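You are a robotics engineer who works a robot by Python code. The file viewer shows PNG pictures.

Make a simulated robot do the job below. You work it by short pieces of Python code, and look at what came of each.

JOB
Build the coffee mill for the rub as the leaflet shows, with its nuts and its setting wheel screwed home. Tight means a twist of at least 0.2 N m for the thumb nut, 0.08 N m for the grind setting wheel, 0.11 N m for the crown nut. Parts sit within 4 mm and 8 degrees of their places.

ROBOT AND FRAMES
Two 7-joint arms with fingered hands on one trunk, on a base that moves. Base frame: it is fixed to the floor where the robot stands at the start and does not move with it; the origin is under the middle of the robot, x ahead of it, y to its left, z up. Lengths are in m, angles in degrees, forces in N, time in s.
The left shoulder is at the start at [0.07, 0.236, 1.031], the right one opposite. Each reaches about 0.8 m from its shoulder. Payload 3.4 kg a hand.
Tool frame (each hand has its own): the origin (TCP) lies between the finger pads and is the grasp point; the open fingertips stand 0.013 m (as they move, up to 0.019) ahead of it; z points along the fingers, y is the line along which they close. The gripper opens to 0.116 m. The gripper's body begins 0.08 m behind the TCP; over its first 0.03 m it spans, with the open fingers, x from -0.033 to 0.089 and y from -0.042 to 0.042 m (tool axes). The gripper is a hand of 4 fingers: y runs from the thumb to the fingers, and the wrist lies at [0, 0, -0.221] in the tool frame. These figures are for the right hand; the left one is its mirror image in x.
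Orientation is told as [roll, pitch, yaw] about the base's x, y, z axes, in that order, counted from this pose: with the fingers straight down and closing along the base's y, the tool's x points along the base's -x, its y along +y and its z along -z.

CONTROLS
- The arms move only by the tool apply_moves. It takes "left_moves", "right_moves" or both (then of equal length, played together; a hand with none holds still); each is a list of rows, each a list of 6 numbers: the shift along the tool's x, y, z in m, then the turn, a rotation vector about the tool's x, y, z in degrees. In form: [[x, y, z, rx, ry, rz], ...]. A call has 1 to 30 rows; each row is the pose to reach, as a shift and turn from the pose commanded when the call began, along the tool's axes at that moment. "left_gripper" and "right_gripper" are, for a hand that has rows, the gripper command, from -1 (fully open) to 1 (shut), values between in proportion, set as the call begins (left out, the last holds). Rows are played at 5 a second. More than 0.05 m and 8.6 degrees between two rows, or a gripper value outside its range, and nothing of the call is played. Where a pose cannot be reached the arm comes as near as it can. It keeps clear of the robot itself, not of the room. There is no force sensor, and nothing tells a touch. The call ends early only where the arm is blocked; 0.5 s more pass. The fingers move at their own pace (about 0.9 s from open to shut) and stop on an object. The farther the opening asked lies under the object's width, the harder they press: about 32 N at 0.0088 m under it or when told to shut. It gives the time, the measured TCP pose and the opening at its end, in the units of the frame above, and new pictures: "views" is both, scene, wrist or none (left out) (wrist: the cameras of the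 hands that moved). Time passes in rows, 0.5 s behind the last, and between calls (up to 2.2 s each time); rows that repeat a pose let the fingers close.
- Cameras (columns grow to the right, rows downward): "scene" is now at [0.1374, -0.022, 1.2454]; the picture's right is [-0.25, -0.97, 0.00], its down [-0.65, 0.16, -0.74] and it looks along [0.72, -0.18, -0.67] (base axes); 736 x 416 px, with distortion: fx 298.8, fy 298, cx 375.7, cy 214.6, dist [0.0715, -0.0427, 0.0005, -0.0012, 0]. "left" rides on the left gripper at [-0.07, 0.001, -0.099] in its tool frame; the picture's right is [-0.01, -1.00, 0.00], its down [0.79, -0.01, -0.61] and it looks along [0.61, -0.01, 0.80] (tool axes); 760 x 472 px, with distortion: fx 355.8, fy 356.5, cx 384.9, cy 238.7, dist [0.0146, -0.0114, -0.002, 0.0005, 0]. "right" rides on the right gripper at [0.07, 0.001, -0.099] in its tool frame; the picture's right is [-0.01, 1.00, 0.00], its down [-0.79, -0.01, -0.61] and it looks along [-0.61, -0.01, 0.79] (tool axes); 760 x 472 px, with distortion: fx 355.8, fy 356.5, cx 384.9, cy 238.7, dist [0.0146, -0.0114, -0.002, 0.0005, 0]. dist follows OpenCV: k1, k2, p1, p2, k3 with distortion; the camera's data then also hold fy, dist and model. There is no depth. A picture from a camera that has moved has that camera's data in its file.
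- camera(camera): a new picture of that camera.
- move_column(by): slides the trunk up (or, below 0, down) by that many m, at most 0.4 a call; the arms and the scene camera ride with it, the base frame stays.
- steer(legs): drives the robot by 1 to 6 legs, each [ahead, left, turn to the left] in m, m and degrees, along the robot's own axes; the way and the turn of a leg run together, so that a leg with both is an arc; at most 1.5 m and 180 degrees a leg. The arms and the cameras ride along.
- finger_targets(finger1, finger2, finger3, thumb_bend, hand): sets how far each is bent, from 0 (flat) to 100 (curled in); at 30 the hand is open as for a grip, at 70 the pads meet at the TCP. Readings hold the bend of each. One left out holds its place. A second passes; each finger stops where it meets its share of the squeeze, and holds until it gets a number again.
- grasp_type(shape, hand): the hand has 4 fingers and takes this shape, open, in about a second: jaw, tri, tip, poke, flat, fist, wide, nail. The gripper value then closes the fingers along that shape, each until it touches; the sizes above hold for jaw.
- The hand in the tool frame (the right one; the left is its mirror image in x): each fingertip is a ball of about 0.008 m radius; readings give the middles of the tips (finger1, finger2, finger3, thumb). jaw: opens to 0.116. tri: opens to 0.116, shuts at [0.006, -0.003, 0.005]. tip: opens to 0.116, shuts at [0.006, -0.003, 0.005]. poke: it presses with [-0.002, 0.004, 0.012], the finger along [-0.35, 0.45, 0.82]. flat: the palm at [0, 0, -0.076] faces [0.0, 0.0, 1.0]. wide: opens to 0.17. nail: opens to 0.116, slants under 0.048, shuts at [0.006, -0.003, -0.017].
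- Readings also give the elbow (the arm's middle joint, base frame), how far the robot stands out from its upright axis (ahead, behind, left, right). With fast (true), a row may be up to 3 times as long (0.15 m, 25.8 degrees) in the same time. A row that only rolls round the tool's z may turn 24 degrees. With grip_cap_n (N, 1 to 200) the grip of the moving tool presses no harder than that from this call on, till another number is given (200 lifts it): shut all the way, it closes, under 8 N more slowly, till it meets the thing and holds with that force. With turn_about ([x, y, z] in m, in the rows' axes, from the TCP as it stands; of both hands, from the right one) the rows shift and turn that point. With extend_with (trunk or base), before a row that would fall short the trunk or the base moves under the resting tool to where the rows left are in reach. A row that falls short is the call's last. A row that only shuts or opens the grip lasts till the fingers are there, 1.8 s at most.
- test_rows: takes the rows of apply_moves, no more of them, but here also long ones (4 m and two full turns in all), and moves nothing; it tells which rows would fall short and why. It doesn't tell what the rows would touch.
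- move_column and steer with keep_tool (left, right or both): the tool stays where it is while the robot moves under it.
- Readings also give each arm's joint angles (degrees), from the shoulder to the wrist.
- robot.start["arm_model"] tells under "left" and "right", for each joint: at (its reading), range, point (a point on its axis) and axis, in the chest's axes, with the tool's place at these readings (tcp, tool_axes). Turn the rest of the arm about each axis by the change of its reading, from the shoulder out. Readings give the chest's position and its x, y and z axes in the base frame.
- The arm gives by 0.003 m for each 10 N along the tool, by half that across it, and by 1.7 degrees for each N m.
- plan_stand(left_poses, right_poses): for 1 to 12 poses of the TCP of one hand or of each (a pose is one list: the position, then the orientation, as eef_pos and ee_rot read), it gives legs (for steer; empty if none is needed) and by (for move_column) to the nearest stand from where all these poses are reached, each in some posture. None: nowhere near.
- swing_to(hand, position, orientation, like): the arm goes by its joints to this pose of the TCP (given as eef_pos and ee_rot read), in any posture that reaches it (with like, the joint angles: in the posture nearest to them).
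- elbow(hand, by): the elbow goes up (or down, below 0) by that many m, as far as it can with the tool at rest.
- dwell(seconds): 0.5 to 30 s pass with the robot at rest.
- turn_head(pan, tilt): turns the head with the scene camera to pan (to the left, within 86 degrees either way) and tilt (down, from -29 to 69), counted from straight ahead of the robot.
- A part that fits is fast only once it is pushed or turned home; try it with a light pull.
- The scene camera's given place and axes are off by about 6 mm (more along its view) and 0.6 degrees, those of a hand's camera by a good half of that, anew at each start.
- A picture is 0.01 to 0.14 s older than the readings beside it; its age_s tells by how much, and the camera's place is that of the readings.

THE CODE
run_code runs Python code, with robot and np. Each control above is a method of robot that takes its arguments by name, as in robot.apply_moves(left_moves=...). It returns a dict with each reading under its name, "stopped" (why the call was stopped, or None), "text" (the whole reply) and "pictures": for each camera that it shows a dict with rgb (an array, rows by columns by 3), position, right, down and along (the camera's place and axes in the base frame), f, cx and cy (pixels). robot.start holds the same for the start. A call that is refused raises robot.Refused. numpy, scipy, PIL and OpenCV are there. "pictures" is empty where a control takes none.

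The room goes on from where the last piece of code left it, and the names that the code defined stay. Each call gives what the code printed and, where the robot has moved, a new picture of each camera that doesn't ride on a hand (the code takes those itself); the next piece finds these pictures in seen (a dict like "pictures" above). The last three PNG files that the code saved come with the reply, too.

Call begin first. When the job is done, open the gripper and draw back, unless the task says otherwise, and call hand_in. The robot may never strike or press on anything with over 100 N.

Request:
begin()

```text
The code runs in /workdir/runs/start0.
t: 0.0
left_eef_pos: [0.2698, 0.0929, 1.2073]
left_ee_rot: [-0.1, 0.1, 0.0]
left_grip_width: 0.1157
left_shape: jaw
left_bend: [30.0, 30.0, 30.0, 30.0]
left_fingertips: [[-0.0196, 0.0653, 0.0053], [0.0193, 0.0662, 0.0054], [0.0189, -0.0659, 0.0047], [-0.019, -0.0659, 0.005]]
left_joint angles: [162.8, 26.0, -102.5, 84.4, -24.9, 115.2, -23.2]
left_elbow: [0.1526, 0.3307, 1.2742]
right_eef_pos: [0.3762, -0.1679, 1.1102]
right_ee_rot: [0.0, 0.0, -0.1]
right_grip_width: 0.1158
right_shape: jaw
right_bend: [30.0, 30.0, 30.0, 30.0]
right_fingertips: [[0.0193, 0.0651, 0.0047], [-0.0186, 0.0662, 0.0056], [-0.0182, -0.0658, 0.0041], [0.0189, -0.0661, 0.0043]]
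right_joint angles: [-16.6, 146.6, 52.1, 95.0, -33.9, 99.7, 135.8]
right_elbow: [0.1546, -0.3677, 1.2566]
trunk travel left (down, up): [-0.537, 0.403]
robot x, y, heading: [0.0013, 0.0003, -0.2]
stands out: [0.426, 0.263, 0.401, 0.445]
chest position: [0.0018, -0.001, 1.0306]
chest axes: [[1.0, 0.0, -0.0017], [0.0, 1.0, 0.0003], [0.0017, -0.0003, 1.0]]
head pan, tilt: [-14.2, 42.0]
at 0 s; pictures: scene
```

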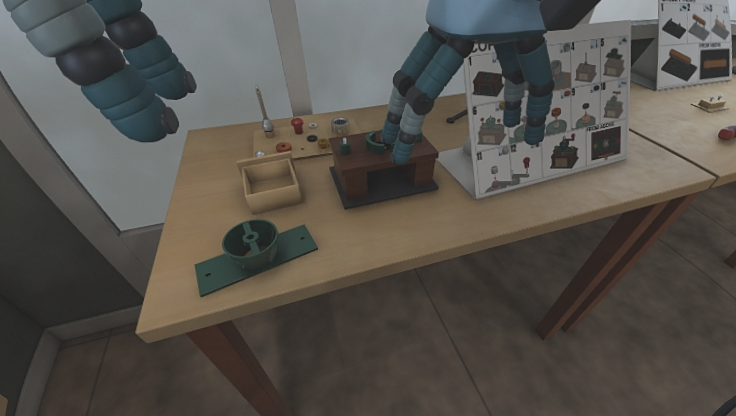

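```python
import numpy as np, cv2, json, os
from PIL import Image
print(robot.start.keys())
print(robot.start['text'] if 'text' in robot.start else '')
print(robot.start['arm_model'])
print(os.listdir('.'))
for c in ['scene','left','right']:
    r=robot.camera(camera=c)
    p=r['pictures'][c]
    print({k:v for k,v in p.items() if k!='rgb'})
    Image.fromarray(p['rgb']).resize((p['rgb'].shape[1]*2,p['rgb'].shape[0]*2),Image.LANCZOS).save(f'{c}.png')
```

```text
dict_keys(['stopped', 'text', 't', 'left_eef_pos', 'left_ee_rot', 'left_grip_width', 'left_shape', 'left_bend', 'left_fingertips', 'left_joint angles', 'left_elbow', 'right_eef_pos', 'right_ee_rot', 'right_grip_width', 'right_shape', 'right_bend', 'right_fingertips', 'right_joint angles', 'right_elbow', 'trunk travel left (down, up)', 'robot x, y, heading', 'stands out', 'chest position', 'chest axes', 'head pan, tilt', 'pictures', 'arm_model'])
t: 0.0
left_eef_pos: [0.2698, 0.0929, 1.2073]
left_ee_rot: [-0.1, 0.1, 0.0]
left_grip_width: 0.1157
left_shape: jaw
left_bend: [30.0, 30.0, 30.0, 30.0]
left_fingertips: [[-0.0196, 0.0653, 0.0053], [0.0193, 0.0662, 0.0054], [0.0189, -0.0659, 0.0047], [-0.019, -0.0659, 0.005]]
left_joint angles: [162.8, 26.0, -102.5, 84.4, -24.9, 115.2, -23.2]
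left_elbow: [0.1526, 0.3307, 1.2742]
right_eef_pos: [0.3762, -0.1679, 1.1102]
right_ee_rot: [0.0, 0.0, -0.1]
right_grip_width: 0.1158
right_shape: jaw
right_bend: [30.0, 30.0, 30.0, 30.0]
right_fingertips: [[0.0193, 0.0651, 0.0047], [-0.0186, 0.0662, 0.0056], [-0.0182, -0.0658, 0.0041], [0.0189, -0.0661, 0.0043]]
right_joint angles: [-16.6, 146.6, 52.1, 95.0, -33.9, 99.7, 135.8]
right_elbow: [0.1546, -0.3677, 1.2566]
trunk travel left (down, up): [-0.537, 0.403]
robot x, y, heading: [0.0013, 0.0003, -0.2]
stands out: [0.426, 0.263, 0.401, 0.445]
chest position: [0.0018, -0.001, 1.0306]
chest axes: [[1.0, 0.0, -0.0017], [0.0, 1.0, 0.0003], [0.0017, -0.0003, 1.0]]
head pan, tilt: [-14.2, 42.0]
{'left': {'at': [162.79, 26.05, -102.47, 84.44, -24.89, 115.17, -23.19], 'range': [[-66.0, 170.0], [-23.0, 147.0], [-147.0, 147.0], [2.0, 144.0], [-164.0, 164.0], [-115.0, 115.0], [-172.0, 172.0]], 'point': [[0.0682, 0.1695, 0.0002], [0.0682, 0.2364, 0.0001], [0.0899, 0.2724, 0.0706], [0.1501, 0.3314, 0.2449], [0.1913, 0.2657, 0.31], [0.2649, 0.0943, 0.3983], [0.2651, 0.0942, 0.3433]], 'axis': [[0.0, -1.0, 0.0003], [-0.9557, 0.0001, 0.2943], [-0.2644, -0.4394, -0.8585], [0.9053, 0.1939, -0.378], [-0.3566, 0.8304, -0.428], [0.9184, 0.3957, 0.0026], [-0.0036, 0.0018, 1.0]], 'slides': [False, False, False, False, False, False, False], 'tcp': [0.2657, 0.0939, 0.1769], 'tool_axes': [[-1.0, -0.002, -0.0036], [-0.002, 1.0, -0.0018], [0.0036, -0.0018, -1.0]]}, 'right': {'at': [-16.58, 146.61, 52.1, 95.0, -33.94, 99.66, 135.75], 'range': [[-66.0, 170.0], [-23.0, 147.0], [-147.0, 147.0], [2.0, 144.0], [-164.0, 164.0], [-115.0, 115.0], [-172.0, 172.0]], 'point': [[0.0682, -0.1689, 0.0002], [0.0682, -0.2358, 0.0003], [0.0877, -0.281, 0.066], [0.1535, -0.3674, 0.2262], [0.2289, -0.3131, 0.2663],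 [0.3711, -0.1677, 0.3017], [0.3713, -0.1677, 0.2467]], 'axis': [[0.0, -1.0, 0.0003], [-0.9589, 0.0001, 0.2837], [0.2369, -0.5502, 0.8007], [-0.6607, 0.5131, 0.548], [0.6889, 0.7043, 0.1713], [-0.7146, 0.6996, -0.0025], [0.0042, 0.0007, -1.0]], 'slides': [False, False, False, False, False, False, False], 'tcp': [0.372, -0.1676, 0.0802], 'tool_axes': [[-1.0, 0.0025, -0.0042], [0.0025, 1.0, 0.0007], [0.0042, 0.0007, -1.0]]}}
['now.json', '.link', '.new', '.mark', '.shown', 'printed.txt', 'pics']
{'position': array([ 0.1374, -0.022 ,  1.2454]), 'right': array([-2.457e-01, -9.693e-01,  2.000e-04]), 'down': array([-0.6504,  0.1647, -0.7415]), 'along': array([ 0.7188, -0.1823, -0.6709]), 'f': 298.8, 'cx': 375.7, 'cy': 214.6, 'fy': 298.0, 'dist': array([ 0.0715, -0.0427,  0.0005, -0.0012,  0.    ]), 'model': 'radial', 'age_s': 0.025}
{'position': array([0.3389, 0.0916, 1.3054]), 'right': array([ 0.0123, -0.9999,  0.0014]), 'down': array([-0.7951, -0.009 ,  0.6063]), 'along': array([-0.6062, -0.0086, -0.7953]), 'f': 355.8, 'cx': 384.9, 'cy': 238.7, 'fy': 356.5, 'dist': array([ 0.0146, -0.0114, -0.002 ,  0.0005,  0.    ]), 'model': 'radial', 'age_s': 0.038}
{'position': array([ 0.3055, -0.1681,  1.2073]), 'right': array([1.220e-02, 9.999e-01, 6.000e-04]), 'down': array([ 0.794 , -0.0101,  0.608 ]), 'along': array([ 0.6078, -0.0069, -0.794 ]), 'f': 355.8, 'cx': 384.9, 'cy': 238.7, 'fy': 356.5, 'dist': array([ 0.0146, -0.0114, -0.002 ,  0.0005,  0.    ]), 'model': 'radial', 'age_s': 0.037}
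at 0 s; pictures: scene.png, left.png, right.png
```

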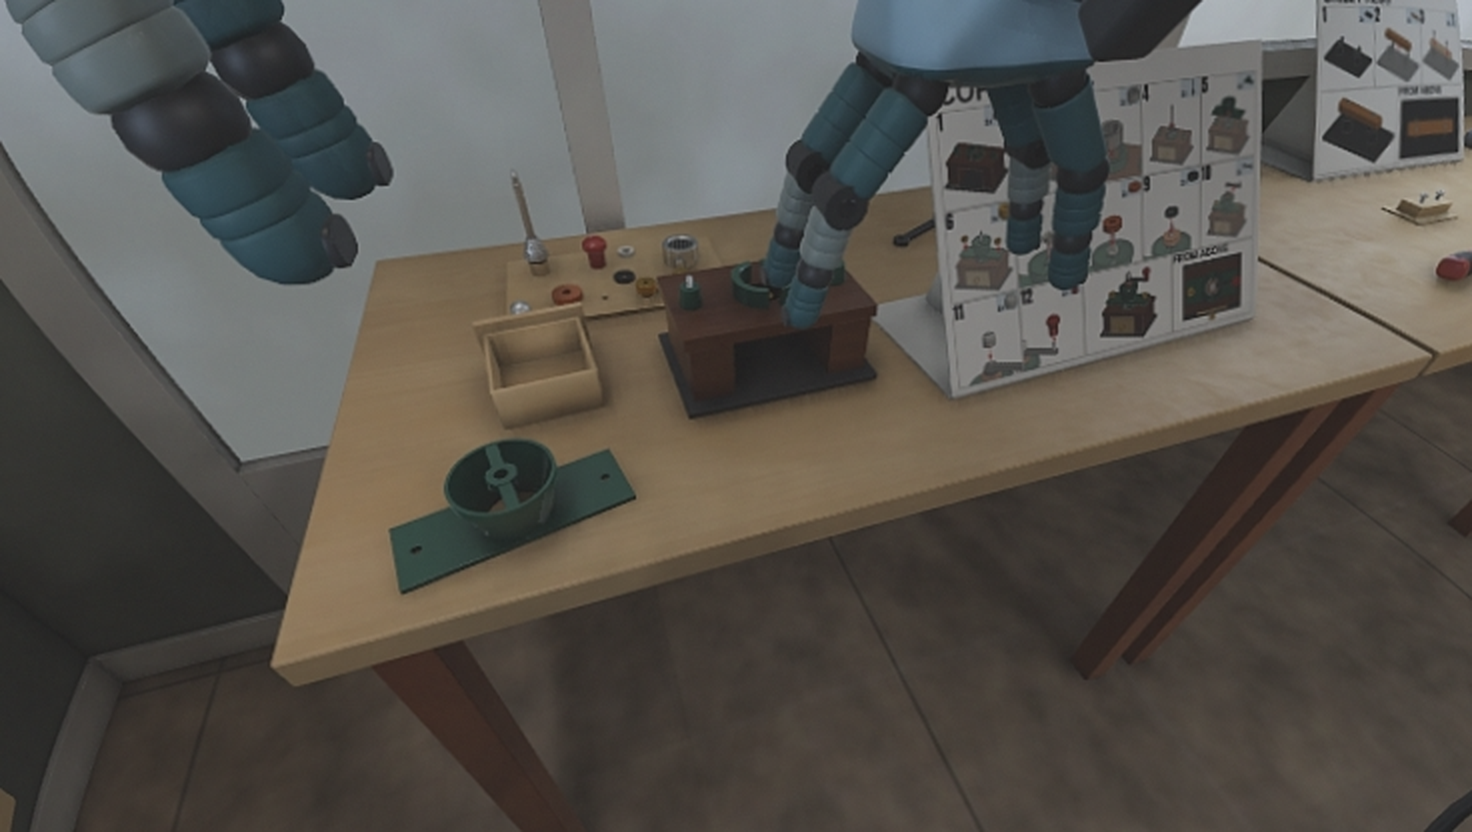

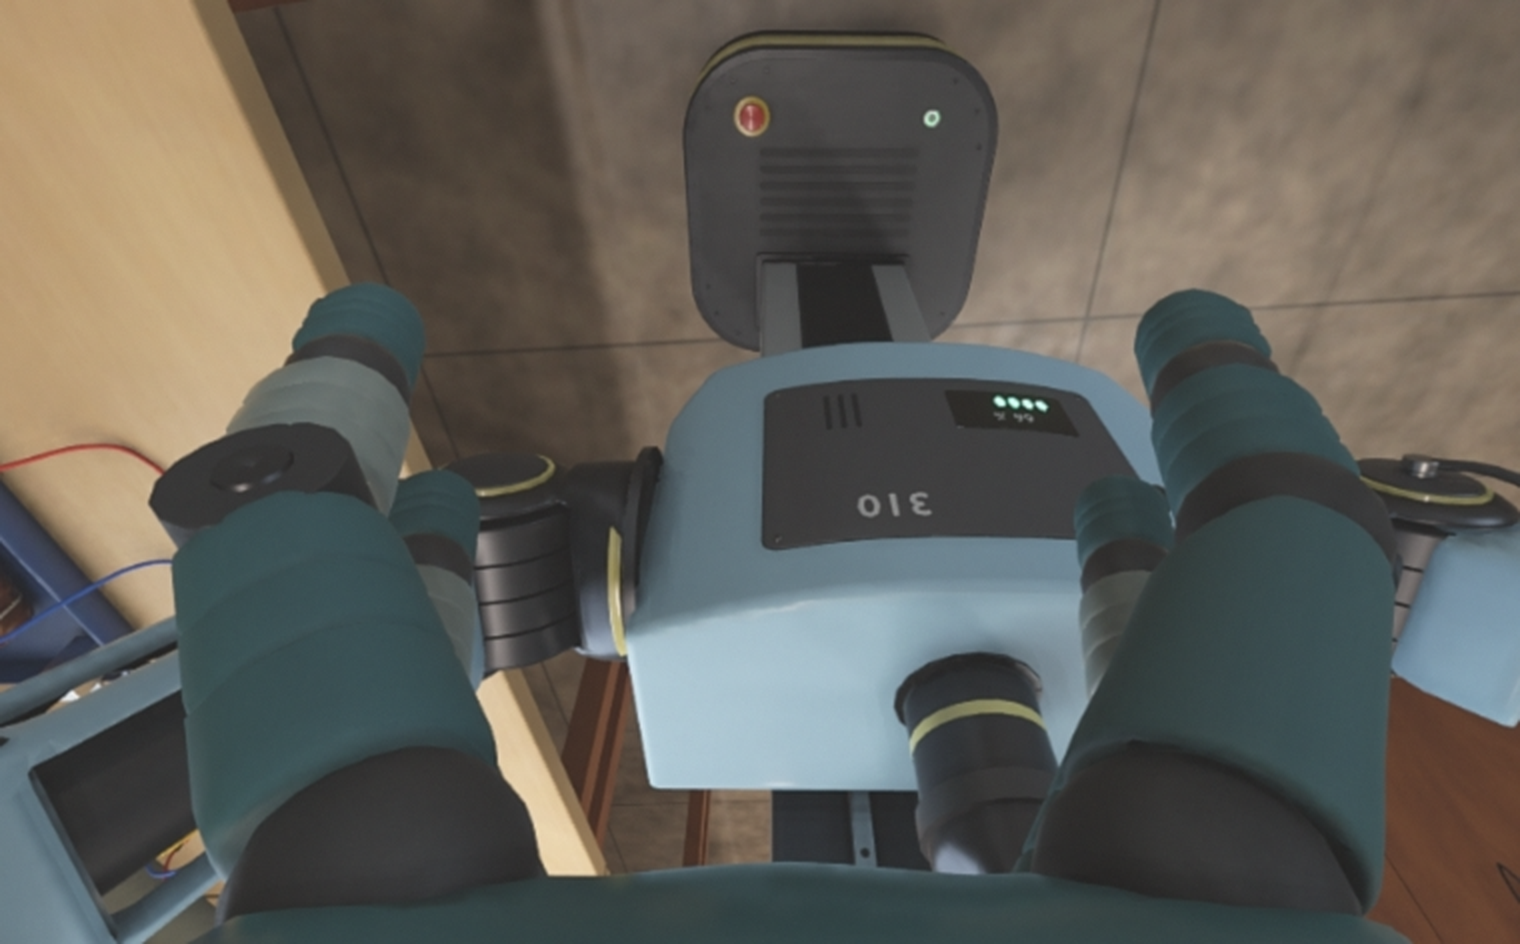

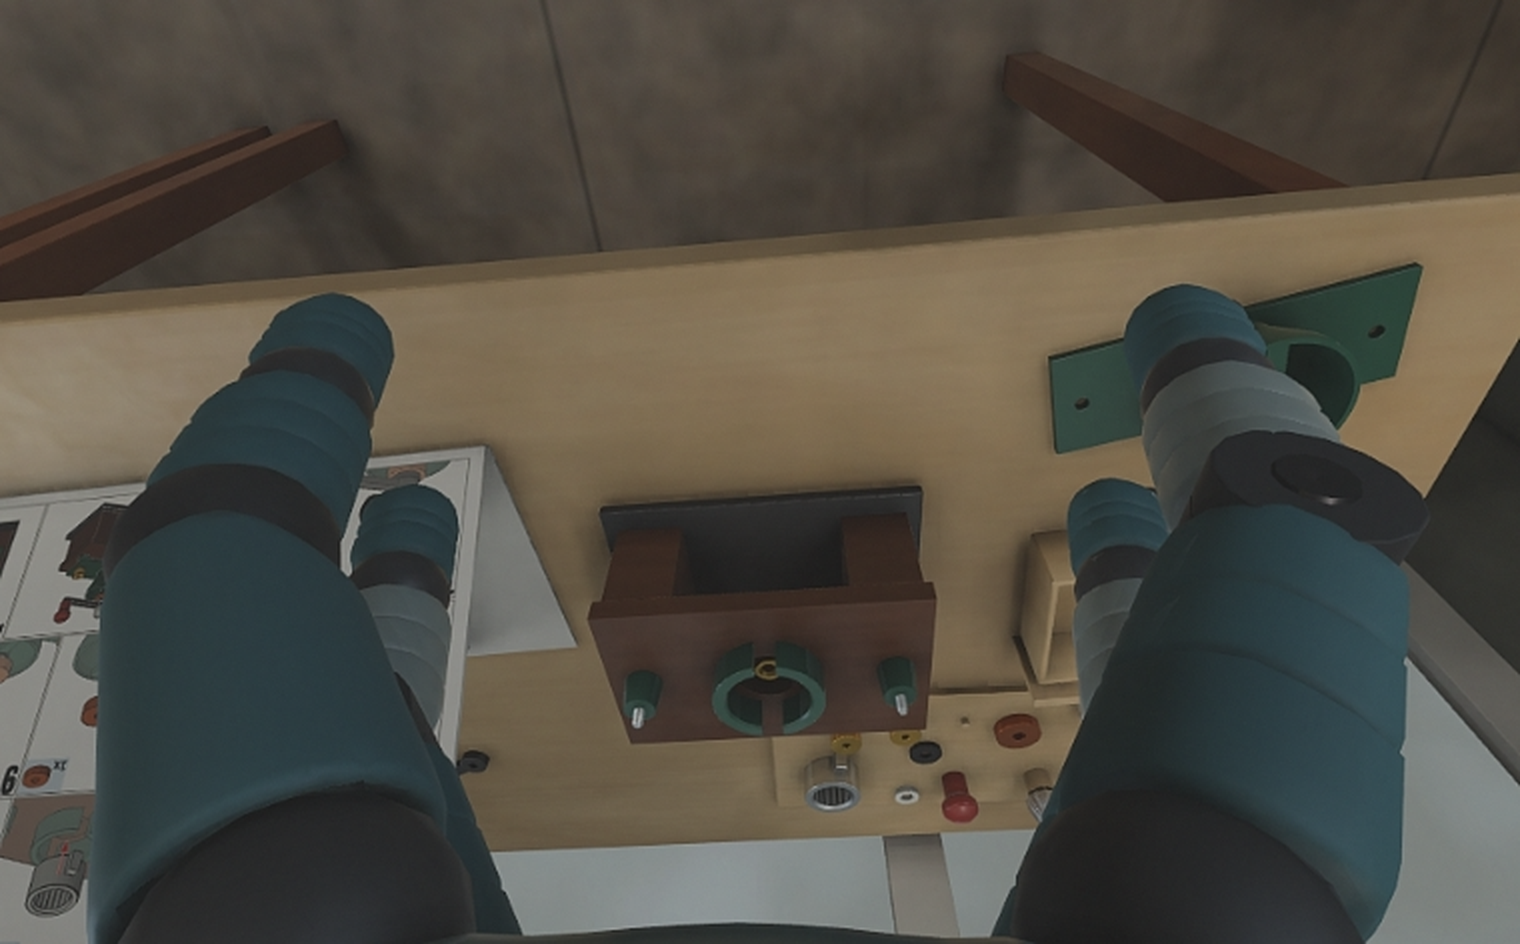

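```python
lib = r'''
import numpy as np, cv2, json, os, pickle
from PIL import Image, ImageDraw
from scipy.spatial.transform import Rotation as Rot
np.set_printoptions(precision=4, suppress=True, linewidth=160)
R0=np.diag([-1.,1,-1])
def rpy2R(rpy): return Rot.from_euler('xyz',rpy,degrees=True).as_matrix()@R0
def R2rpy(R): return Rot.from_matrix(R@R0.T).as_euler('xyz',degrees=True)
def Kof(p): return np.array([[p['f'],0,p['cx']],[0,p.get('fy',p['f']),p['cy']],[0,0,1.]])
def Rc(p):
    M=np.array([p['right'],p['down'],p['along']],float).T
    u,s,vt=np.linalg.svd(M); return u@vt
def ray(p,uv):
    n=cv2.undistortPoints(np.array([[uv]],float),Kof(p),np.array(p['dist'],float))[0,0]
    d=Rc(p)@np.array([n[0],n[1],1.]); return np.array(p['position'],float),d/np.linalg.norm(d)
def onz(p,uv,z):
    o,d=ray(p,uv); return o+d*(z-o[2])/d[2]
def proj(p,X):
    X=np.atleast_2d(np.array(X,float)); Xc=(X-np.array(p['position']))@Rc(p)
    uv,_=cv2.projectPoints(Xc,np.zeros(3),np.zeros(3),Kof(p),np.array(p['dist'],float)); return uv[:,0,:]
def tri(*obs):
    A=np.zeros((3,3));b=np.zeros(3);rs=[]
    for p,uv in obs:
        o,d=ray(p,uv);M=np.eye(3)-np.outer(d,d);A+=M;b+=M@o;rs.append((o,M))
    X=np.linalg.solve(A,b); return X,[round(float(np.linalg.norm(M@(X-o))),4) for o,M in rs]
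def save(p,name,s=2,box=None,rot=False,gain=1.0,grid=0):
    rgb=p['rgb'] if isinstance(p,dict) else p
    if gain!=1: rgb=np.clip(rgb.astype(float)*gain,0,255).astype(np.uint8)
    im=Image.fromarray(rgb)
    x0,y0=0,0
    if box: im=im.crop(box); x0,y0=box[:2]
    w,h=im.size
    im=im.resize((int(im.size[0]*s),int(im.size[1]*s)),Image.BICUBIC)
    if grid:
        d=ImageDraw.Draw(im)
        for x in range((x0//grid+1)*grid,x0+w,grid):
            X=(x-x0+.5)*s; d.line([(X,0),(X,8)],fill=(255,255,0)); d.text((X+2,8),str(x),fill=(255,255,0))
            for y in range((y0//grid+1)*grid,y0+h,grid):
                Y=(y-y0+.5)*s; d.line([(X-2,Y),(X+2,Y)],fill=(0,255,255)); d.line([(X,Y-2),(X,Y+2)],fill=(0,255,255))
        for y in range((y0//grid+1)*grid,y0+h,grid):
            Y=(y-y0+.5)*s; d.line([(0,Y),(8,Y)],fill=(255,255,0)); d.text((10,Y-5),str(y),fill=(255,255,0))
    if rot: im=im.rotate(180)
    im.save(name if name.endswith('.png') else name+'.png')
    return im
'''
open('lib.py','w').write(lib); exec(lib)
S0=robot.camera(camera='scene')['pictures']['scene']; Rr=robot.camera(camera='right')['pictures']['right']
for a,b in [((604,477),(1081,403)),((416,549),(1377,331)),((690,416),(921,489)),((876,377),(601,510)),((953,397),(487,447)),((689,280),(901,709))]:
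    print(tri((S0,np.array(a)/2-.25),(Rr,np.array(b)/2-.25)))
print(open('now.json').read()[:500]); print(os.listdir('pics'))
```

```text
(array([0.5303, 0.014 , 0.8483]), [0.0028, 0.0028])
(array([0.4846, 0.1607, 0.8522]), [0.0024, 0.0024])
(array([ 0.5883, -0.0744,  0.8544]), [0.0024, 0.0024])
(array([ 0.6015, -0.279 ,  0.8558]), [0.0025, 0.0025])
(array([ 0.5475, -0.3382,  0.8598]), [0.0014, 0.0014])
(array([ 0.6711, -0.0946,  0.9578]), [0.0018, 0.0018])
{"scene": "pics/001_scene"}
['001_scene.png', '004_right.png', '004_right.json', '000_scene.png', '000_left.json', '000_left.png', '003_left.json', '002_scene.png', '000_scene.json', '005_scene.png', '005_scene.json', '000_right.png', '006_right.json', '002_scene.json', '006_right.png', '003_left.png', '001_scene.json', '000_right.json']
at 0 s; pictures: none, as the robot has not moved
```

```python
lib2 = r'''
ST={'last':None}
CMD={}
def upd(r):
    ST['last']=r; return r
def meas(h,r=None):
    r=r or ST['last']; return np.array(r[h+'_eef_pos'],float), rpy2R(r[h+'_ee_rot'])
def sync(h=None):
    for k in ([h] if h else ['left','right']): CMD[k]=meas(k)
def rows_for(h,poses):
    p0,Q0=CMD[h]
    return [list(map(float,np.r_[Q0.T@(np.array(p)-p0),Rot.from_matrix(Q0.T@Q).as_rotvec(degrees=True)])) for p,Q in poses]
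def interp(a,b,step=0.03,astep=7.,nmin=1):
    (p0,Q0),(p1,Q1)=a,b
    rv=Rot.from_matrix(Q0.T@Q1).as_rotvec()
    n=max(nmin,int(np.ceil(np.linalg.norm(np.array(p1)-p0)/step-1e-9)),int(np.ceil(np.degrees(np.linalg.norm(rv))/astep-1e-9)))
    return [(p0+(np.array(p1)-p0)*i/n,Q0@Rot.from_rotvec(rv*i/n).as_matrix()) for i in range(1,n+1)]
def brief(h,r=None):
    r=r or ST['last']; p,Q=meas(h,r); pc,Qc=CMD[h]
    e=Rot.from_matrix(Q@Qc.T).as_rotvec(degrees=True)
    print(f"t={r['t']} {h} pos={p} rot={r[h+'_ee_rot']} err_mm={np.round((p-pc)*1000,1)} erot={np.round(e,1)} w={r[h+'_grip_width']} bend={r[h+'_bend']} J={r[h+'_joint angles']} stop={r['stopped']}")
def play(h,poses,grip=None,quiet=False,**kw):
    r=None
    for i in range(0,len(poses),30):
        ch=poses[i:i+30]
        a={h+'_moves':rows_for(h,ch)}
        if grip is not None and i==0: a[h+'_gripper']=float(grip)
        a.update(kw)
        r=upd(robot.apply_moves(**a))
        CMD[h]=(np.array(ch[-1][0],float),ch[-1][1])
        if r['stopped']:
            print('STOPPED',r['stopped']); print(r['text'][:300]); brief(h); sync(h); return r
    if not quiet: brief(h)
    return r
def asR(h,R):
    if R is None: return CMD[h][1]
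    R=np.array(R,float)
    return rpy2R(R) if R.shape==(3,) else R
def go(h,p=None,R=None,grip=None,step=0.03,astep=7.,hold=0,quiet=False,**kw):
    p=CMD[h][0] if p is None else np.array(p,float)
    ps=interp(CMD[h],(p,asR(h,R)),step,astep)
    ps+= [ps[-1]]*hold
    return play(h,ps,grip,quiet,**kw)
def rel(h,d,**kw): return go(h,CMD[h][0]+np.array(d,float),**kw)
def test(h,targets):
    ps=[(np.array(p,float),asR(h,R)) for p,R in targets]
    r=robot.test_rows(**{h+'_moves':rows_for(h,ps)})
    print(r['text']); return r
def cam(c): return robot.camera(camera=c)['pictures'][c]
def swing(h,p,R,like=None):
    Q=asR(h,R); kw=dict(hand=h,position=list(map(float,p)),orientation=list(map(float,R2rpy(Q))))
    if like is not None: kw['like']=list(map(float,like))
    r=upd(robot.swing_to(**kw)); CMD[h]=(np.array(p,float),Q); brief(h); return r
def shape(h,s):
    r=upd(robot.grasp_type(shape=s,hand=h)); print(h,s,r[h+'_grip_width'],r[h+'_bend'],r[h+'_fingertips']); return r
def Rz(a): return Rot.from_euler('z',a,degrees=True).as_matrix()
def Ry(a): return Rot.from_euler('y',a,degrees=True).as_matrix()
def Rx(a): return Rot.from_euler('x',a,degrees=True).as_matrix()
'''
open('lib2.py','w').write(lib2); exec(lib2)
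upd(robot.start); sync()
T=0.847
for uv in [(953,397),(1253,318),(877,318),(272,662),(378,262),(1430,355)]:
    print(uv,onz(S0,np.array(uv)/2,T))
save(S0,'a',s=5,box=(440,0,660,210),gain=1.4)
```

```text
(953, 397) [ 0.5613 -0.3478  0.847 ]
(1253, 318) [ 0.6104 -0.7695  0.847 ]
(877, 318) [ 0.7264 -0.3327  0.847 ]
(272, 662) [0.4153 0.2429 0.847 ]
(378, 262) [1.0287 0.2873 0.847 ]
(1430, 355) [ 0.4979 -0.9042  0.847 ]
at 0 s; pictures: a.png
```

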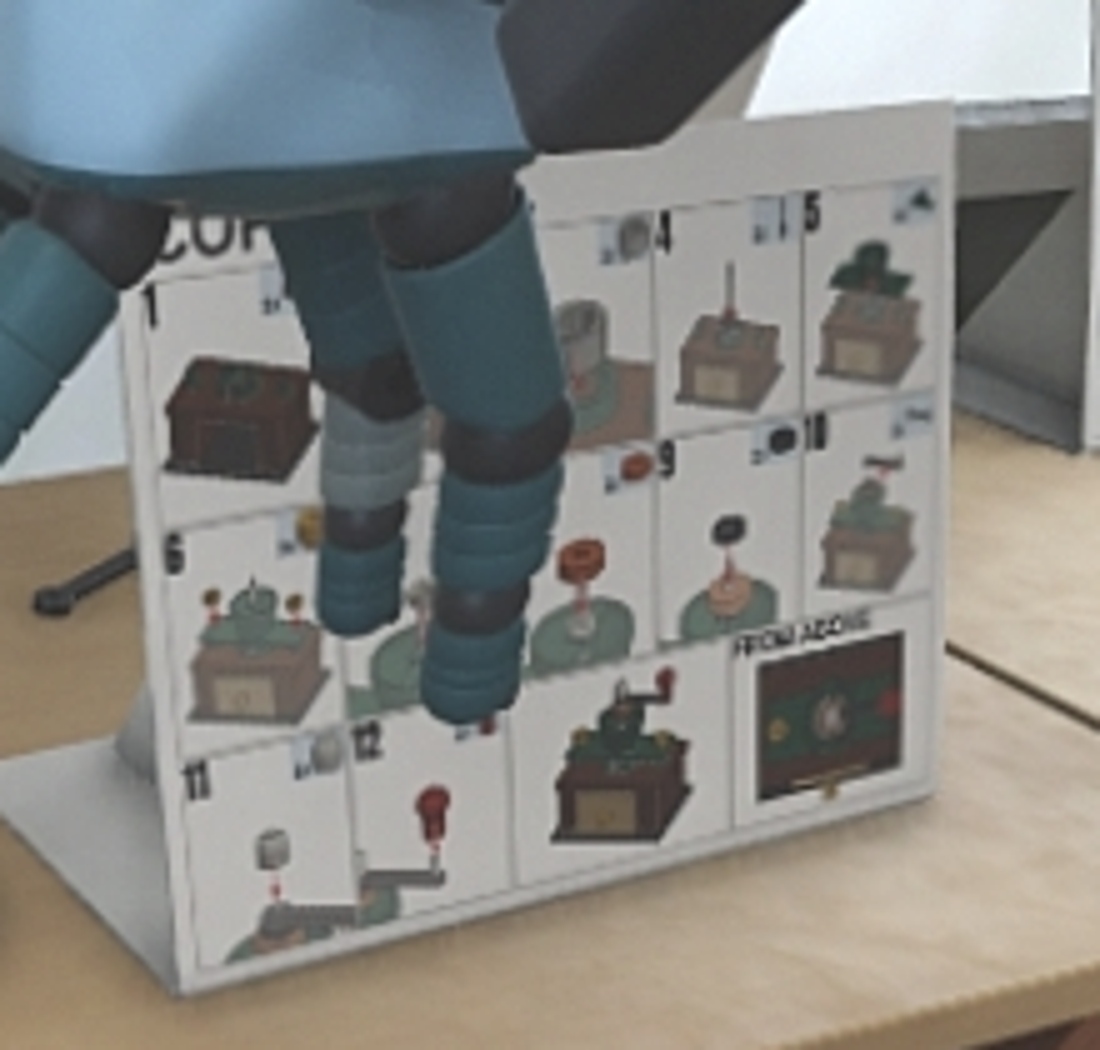

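```python
shape('right','wide')
test('right',[((0.42,-0.55,1.03),(0,-35,5))])
go('right',(0.42,-0.55,1.03),(0,-35,5))
p=cam('right'); save(p,'a',rot=True,gain=1.3)
```

```text
right wide 0.1679 [0.0, 0.0, 0.0, 4.0] [[0.0195, 0.0928, -0.0134], [-0.0189, 0.0926, -0.0131], [-0.0195, -0.093, -0.0128], [0.0194, -0.0933, -0.0133]]
every row is in reach
right fingertips at the last pose, as now bent (base frame): [[0.387, -0.459, 1.029], [0.418, -0.457, 1.051], [0.434, -0.642, 1.051], [0.403, -0.645, 1.029]]
t=5.0 right pos=[ 0.4194 -0.5496  1.0291] rot=[-0.1, -34.8, 4.9] err_mm=[-0.6  0.4 -0.9] erot=[-0.1  0.2 -0.2] w=0.168 bend=[0.0, 0.0, 0.0, 3.0] J=[1.6, 77.1, 47.2, 95.0, -97.0, 104.1, 82.0] stop=None
at 5 s; pictures: scene, a.png
```

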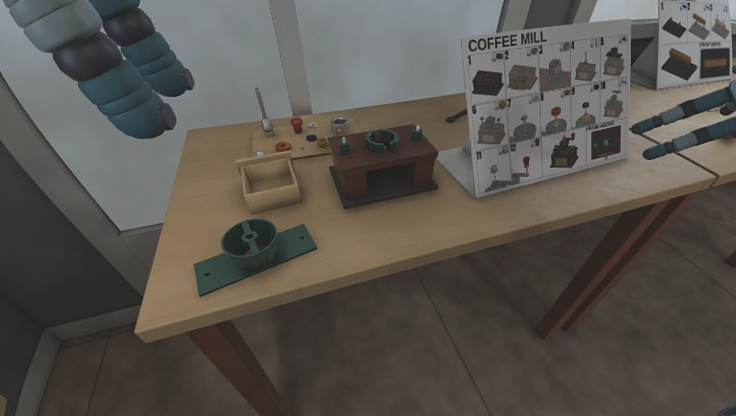

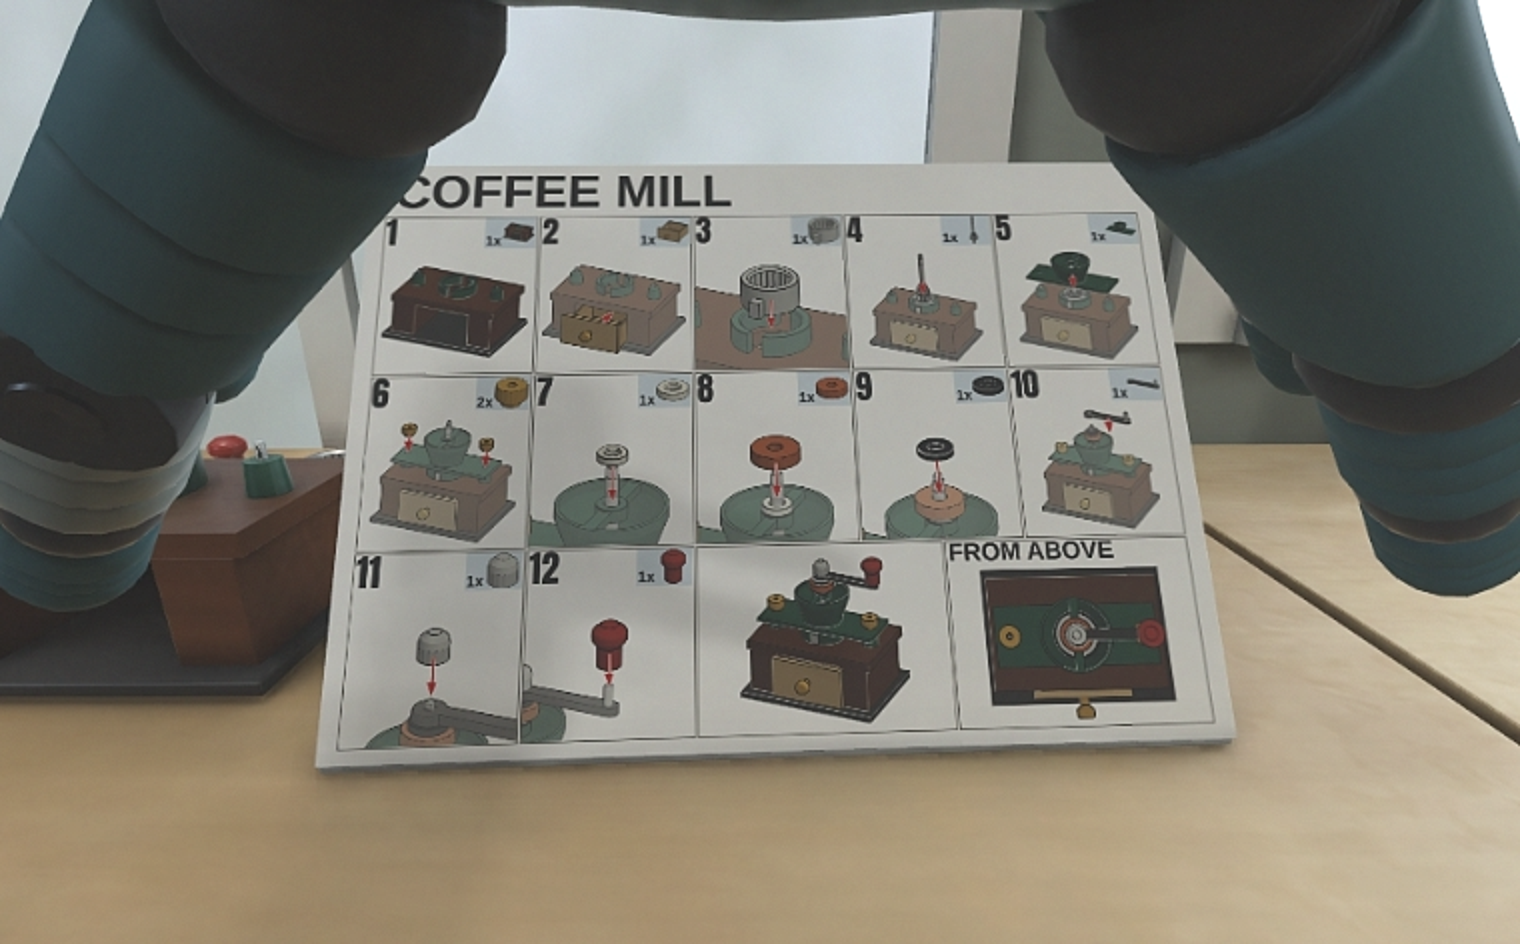

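```python
def unrot(uv,s=2,W=760,H=472): return np.array([W-0.5-(uv[0]+.5)/s, H-0.5-(uv[1]+.5)/s])
PL=p; S1=seen['scene']
for a,b in [((476.5,198),(317,768)),((626.5,159),(1236,741)),((630,20),(1140,163)),((469,47),(400,200))]:
    print(tri((S1,a),(PL,unrot(b))))
```

```text
(array([ 0.5554, -0.3455,  0.8481]), [0.0028, 0.0028])
(array([ 0.6046, -0.7637,  0.8462]), [0.0024, 0.0024])
(array([ 0.7506, -0.7438,  1.1104]), [0.0027, 0.0027])
(array([ 0.6986, -0.342 ,  1.0934]), [0.0035, 0.0035])
at 5 s; pictures: none, as the robot has not moved
```

```python
O=np.array([0.555,-0.3455,0.848]); u=np.array([0.117,-0.993,0]); v=np.array([0.483,0.057,0.873]); n=np.cross(u,v); n/=np.linalg.norm(n); print(n)
CAMT={'right':np.array([0.07,0.001,-0.099]),'left':np.array([-0.07,0.001,-0.099])}
Q=rpy2R((0,-23.5,6.7))
LP=[]
for (a,b) in [(0.11,0.20),(0.31,0.20),(0.31,0.08),(0.11,0.08)]:
    c=O+a*u+b*v+0.17*n
    tcp=c-Q@CAMT['right']
    go('right',tcp,Q)
    LP.append(cam('right'))
for i in range(3): save(LP[i],f'l{i}',s=2.5,rot=True,gain=1.4,box=(80,0,680,430))
```

```text
[-0.8676 -0.1022  0.4867]
t=7.2 right pos=[ 0.618  -0.4512  1.0434] rot=[0.3, -23.6, 6.3] err_mm=[-2.1 -1.6  0.9] erot=[ 0.3 -0.1 -0.3] w=0.168 bend=[0.0, 0.0, 0.0, 3.0] J=[-44.7, 139.1, 39.9, 45.2, -50.2, 79.0, 76.8] stop=None
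t=8.4 right pos=[ 0.6251 -0.5012  1.0424] rot=[-0.1, -23.7, 6.6] err_mm=[-18.4 147.   -0.1] erot=[-0.1 -0.2 -0.1] w=0.168 bend=[0.0, 0.0, 0.0, 3.0] J=[-59.4, 147.5, 42.0, 12.0, -43.1, 88.2, 59.8] stop=None
t=9.8 right pos=[ 0.5665 -0.507   0.9375] rot=[-0.2, -23.8, 6.5] err_mm=[-19.  148.   -0.2] erot=[-0.1 -0.3 -0.3] w=0.168 bend=[0.0, 0.0, 0.0, 3.0] J=[-34.9, 119.2, 28.8, 70.4, -60.1, 65.6, 78.5] stop=None
t=11.8 right pos=[ 0.5443 -0.3084  0.9352] rot=[-0.2, -23.7, 6.5] err_mm=[-17.8 148.   -2.5] erot=[-0.2 -0.2 -0.3] w=0.168 bend=[0.0, 0.0, 0.0, 3.0] J=[-26.3, 130.6, 27.4, 102.4, -66.1, 56.3, 115.4] stop=None
at 12 s; pictures: scene, l0.png, l1.png, l2.png
```

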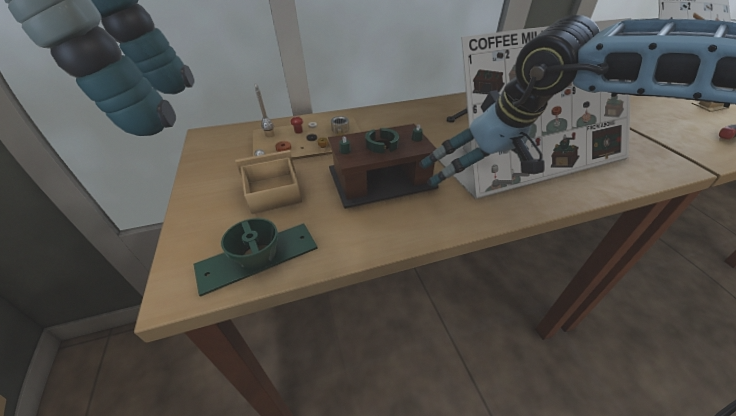

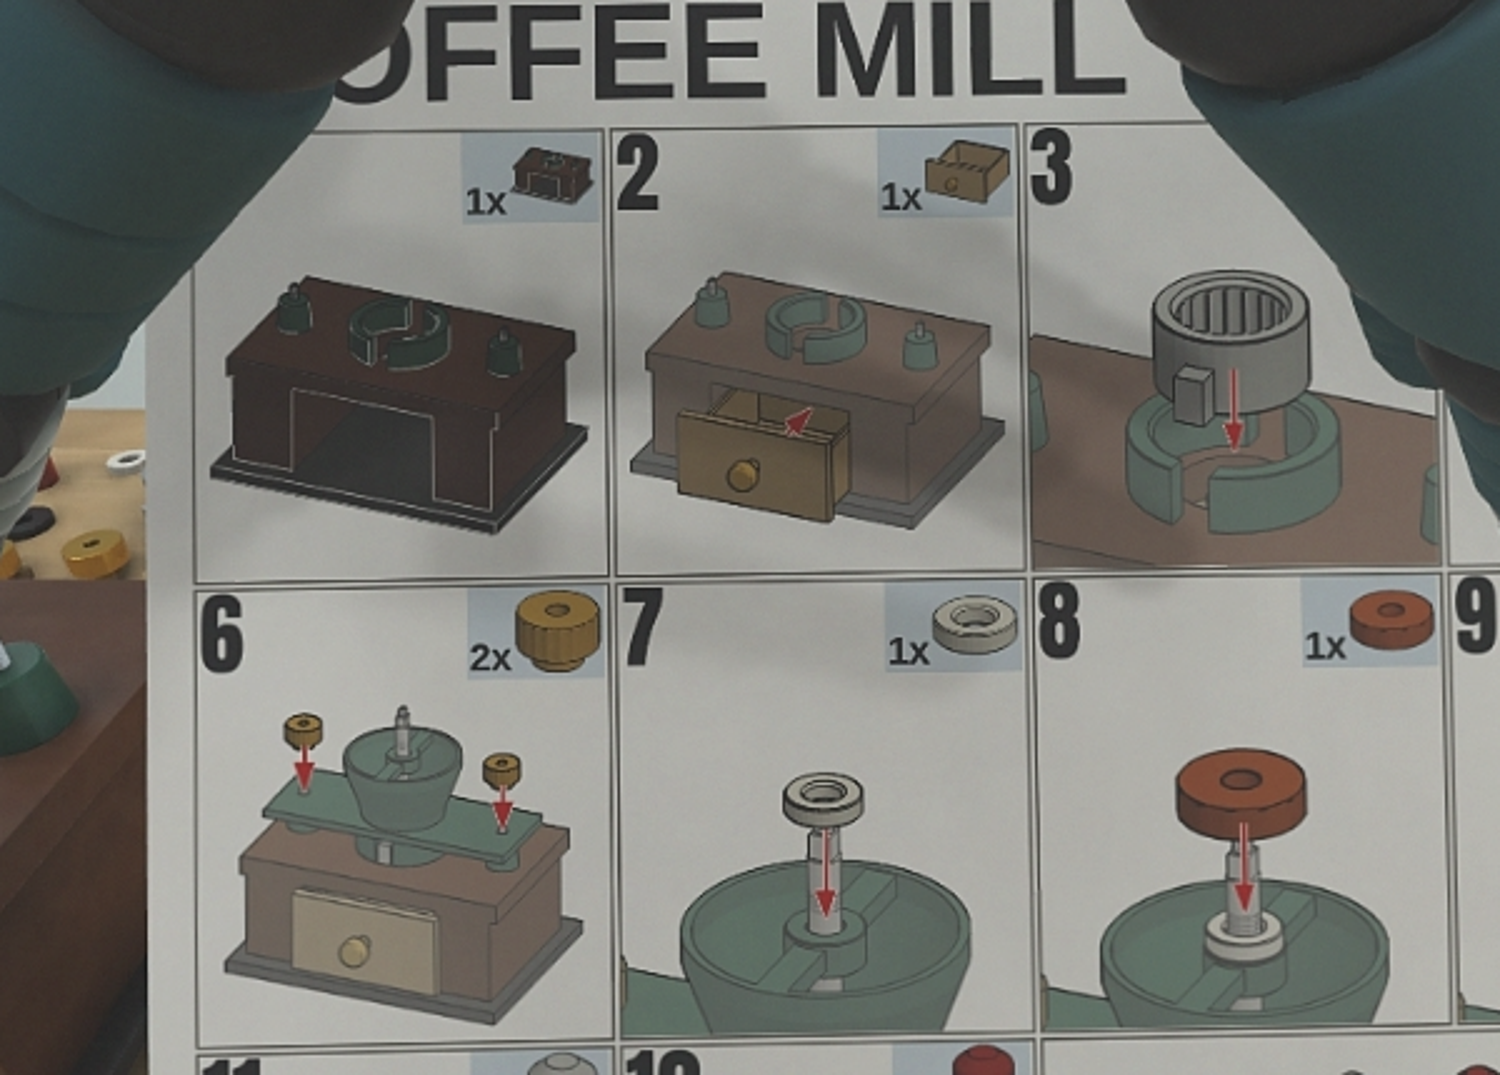

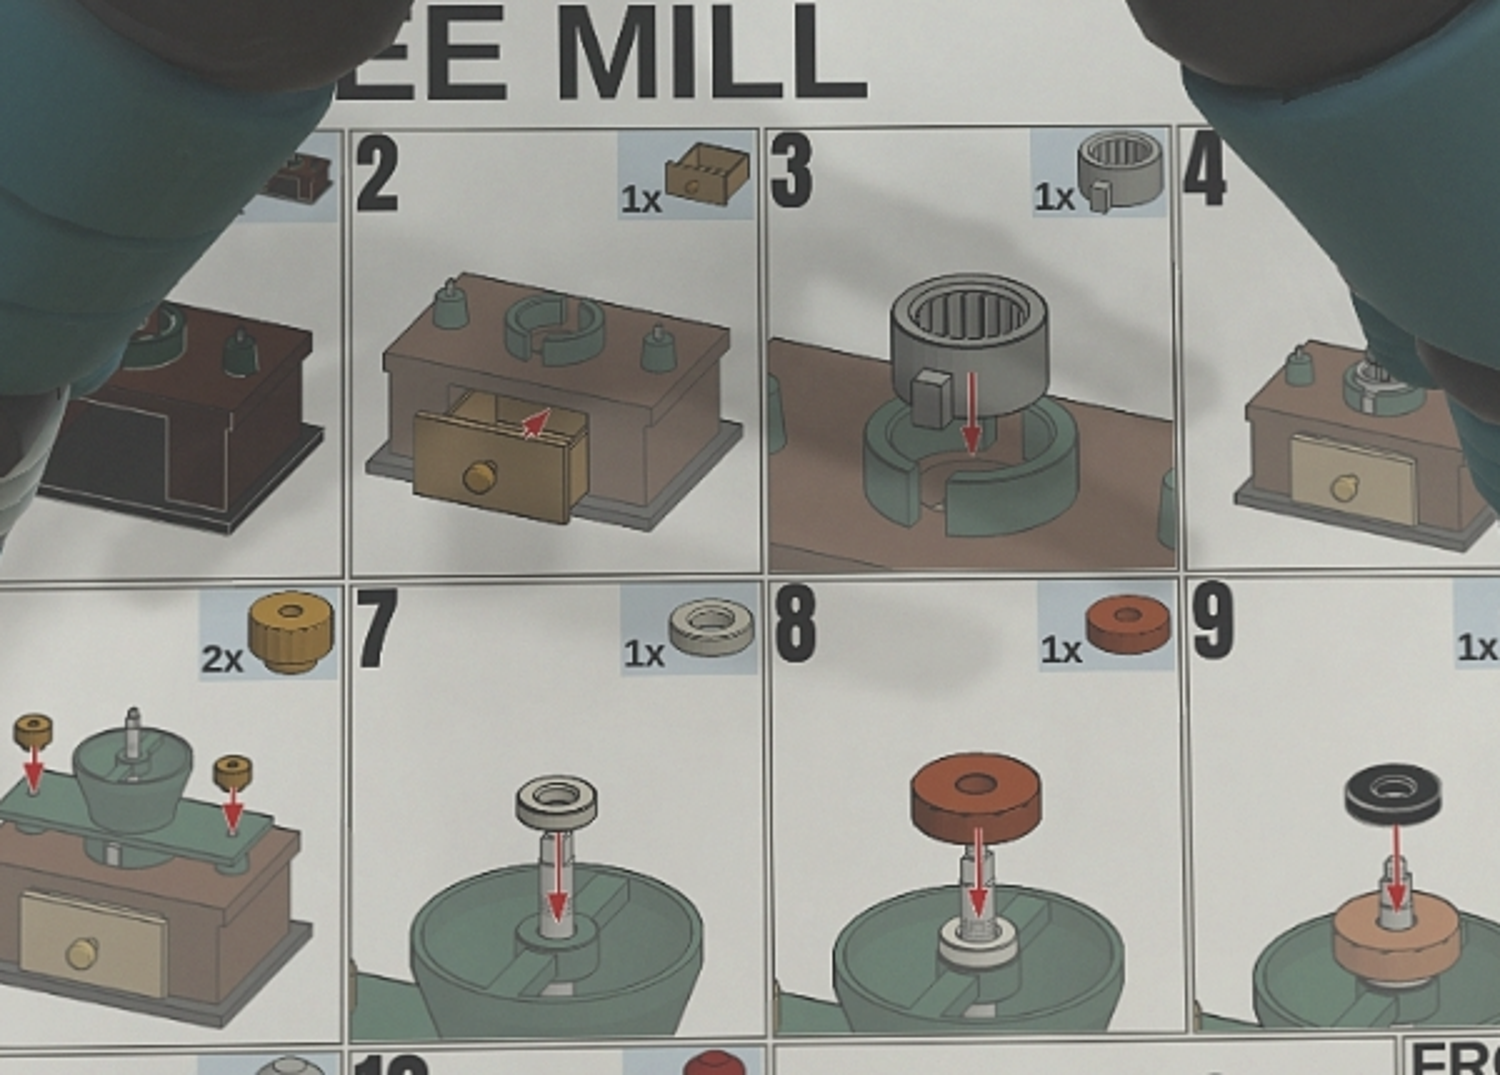

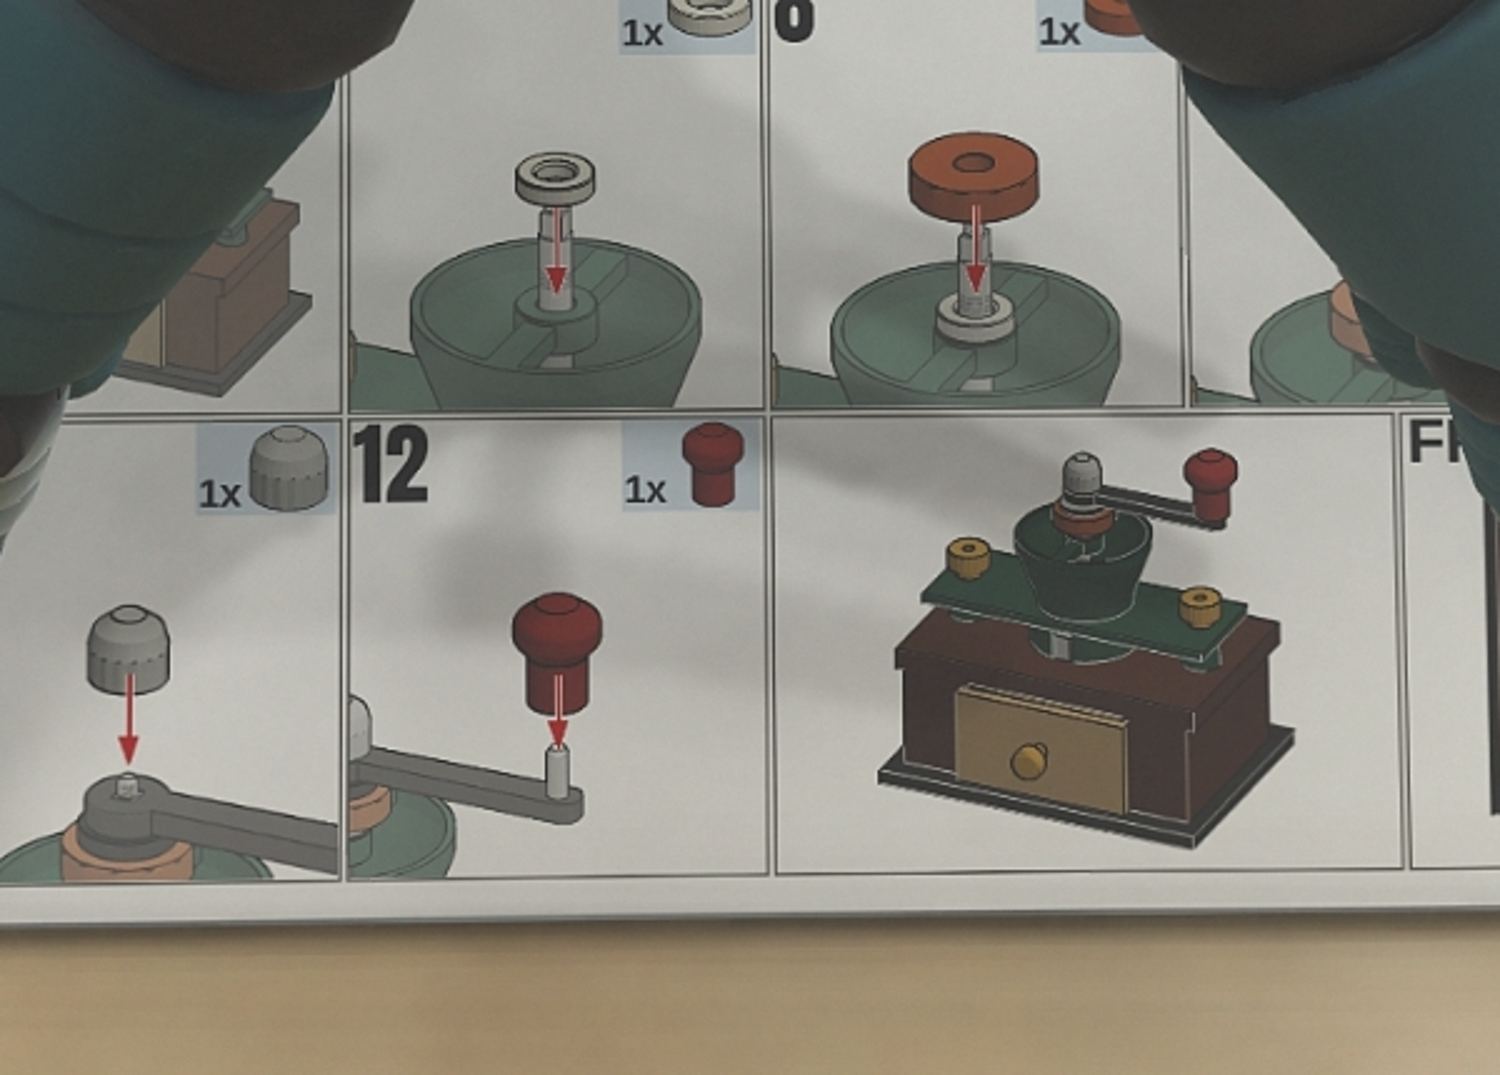

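```python
lib3=r'''
class Halt(Exception): pass
def head(r):
    t=r['text']; return t[:t.find('t: ')] if not t.startswith('t: ') else ''
def extra(r):
    keys=[k+':' for k in r.keys()]
    return [l for l in r['text'].split('\n') if not any(l.startswith(k) for k in keys)]
def play(h,poses,grip=None,quiet=False,tol=0.008,atol=4.,**kw):
    r=None
    for i in range(0,len(poses),30):
        ch=poses[i:i+30]
        a={h+'_moves':rows_for(h,ch)}
        if grip is not None and i==0: a[h+'_gripper']=float(grip)
        a.update(kw)
        r=upd(robot.apply_moves(**a))
        CMD[h]=(np.array(ch[-1][0],float),ch[-1][1])
        p,Q=meas(h,r); ex=extra(r)
        if ex: print('NOTE',ex)
        e=np.linalg.norm(p-CMD[h][0]); ea=np.degrees(Rot.from_matrix(Q@CMD[h][1].T).magnitude())
        if r['stopped'] or e>tol or ea>atol or any('short' in l for l in ex):
            brief(h); sync(h); raise Halt(f"stopped={r['stopped']} e={e:.4f} ea={ea:.1f}")
    if not quiet: brief(h)
    return r
'''
open('lib3.py','w').write(lib3); exec(lib3)
print(ST['last']['text']); print(extra(ST['last']))
sync()
go('right',(0.50,-0.45,0.98))
for (a,b) in [(0.31,0.08),(0.31,0.2)]:
    c=O+a*u+b*v+0.19*n
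    tcp=c-Q@CAMT['right']
    test('right',[(tcp,Q)])
    test('right',[(c-rpy2R((0,-23.5,-20))@CAMT['right']+np.array([0,0.07,0]),(0,-23.5,-20))])
```

```text
t: 11.8
left_eef_pos: [0.2698, 0.093, 1.2063]
left_ee_rot: [0.0, 0.1, 0.0]
left_grip_width: 0.1157
left_shape: jaw
left_bend: [30.0, 30.0, 30.0, 30.0]
left_fingertips: [[-0.0196, 0.0653, 0.0053], [0.0193, 0.0662, 0.0054], [0.0189, -0.0659, 0.0047], [-0.019, -0.0659, 0.005]]
left_joint angles: [162.8, 25.7, -102.5, 83.7, -24.8, 115.6, -23.3]
left_elbow: [0.1512, 0.3273, 1.2761]
right_eef_pos: [0.5443, -0.3084, 0.9352]
right_ee_rot: [-0.2, -23.7, 6.5]
right_grip_width: 0.168
right_shape: wide
right_bend: [0.0, 0.0, 0.0, 3.0]
right_fingertips: [[0.0195, 0.0928, -0.0134], [-0.0189, 0.0926, -0.0131], [-0.0195, -0.093, -0.0128], [0.0182, -0.0943, -0.0132]]
right_joint angles: [-26.3, 130.6, 27.4, 102.4, -66.1, 56.3, 115.4]
right_elbow: [0.1775, -0.4361, 1.1845]
right joints allow a turn about the tool's z of: [70.0, -290.0]
trunk travel left (down, up): [-0.536, 0.404]
robot x, y, heading: [0.0013, 0.0003, -0.2]
stands out: [0.578, 0.263, 0.399, 0.513]
chest position: [0.0015, -0.0016, 1.0285]
chest axes: [[1.0, 0.0, -0.002], [0.0, 1.0, 0.0009], [0.002, -0.0009, 1.0]]
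head pan, tilt: [-14.2, 42.0]
[]
t=13.7 right pos=[ 0.5002 -0.4492  0.9816] rot=[0.0, -23.8, 6.6] err_mm=[0.2 0.8 1.6] erot=[ 0.2 -0.1  0.2] w=0.168 bend=[0.0, 0.0, 0.0, 3.0] J=[-7.1, 111.1, 18.0, 94.4, -69.9, 74.2, 94.2] stop=None
right hand would fall short: row 1 (row 1: joint 1 at its end (1 is at the shoulder); short by 0.032 m and 0.0 degrees; no clear posture reaches the last pose from here; it does with the base 0.071 m ahead and -0.071 to the left; it does with the tool turned by [-27.0, -3.0, -12.0] degrees about the base axes; with extend_with the robot looks for a place from which the rows are in reach)
right fingertips at the last pose, as now bent (base frame): [[0.534, -0.568, 0.953], [0.569, -0.564, 0.968], [0.591, -0.748, 0.968], [0.556, -0.754, 0.953]]
every row is in reach
right fingertips at the last pose, as now bent (base frame): [[0.572, -0.54, 0.953], [0.605, -0.552, 0.968], [0.541, -0.727, 0.968], [0.508, -0.716, 0.953]]
right hand would fall short: row 1 (row 1: the arm is stretched; short by 0.093 m and 0.0 degrees; no clear posture reaches the last pose from here; it does with the base 0.071 m ahead and -0.071 to the left and the trunk moved by 0.15; with extend_with the robot looks for a place from which the rows are in reach)
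right fingertips at the last pose, as now bent (base frame): [[0.592, -0.561, 1.058], [0.626, -0.557, 1.073], [0.648, -0.742, 1.073], [0.614, -0.747, 1.058]]
right hand would fall short: row 1 (row 1: the arm is stretched; short by 0.057 m and 6.0 degrees; no clear posture reaches the last pose from here; it does with the base 0.1 m ahead and 0.0 to the left and the trunk moved by 0.15; it does with the tool turned by [-10.0, -28.0, 0.0] degrees about the base axes; with extend_with the robot looks for a place from which the rows are in reach)
right fingertips at the last pose, as now bent (base frame): [[0.63, -0.533, 1.058], [0.662, -0.545, 1.073], [0.599, -0.72, 1.073], [0.566, -0.709, 1.058]]
at 14 s; pictures: scene
```

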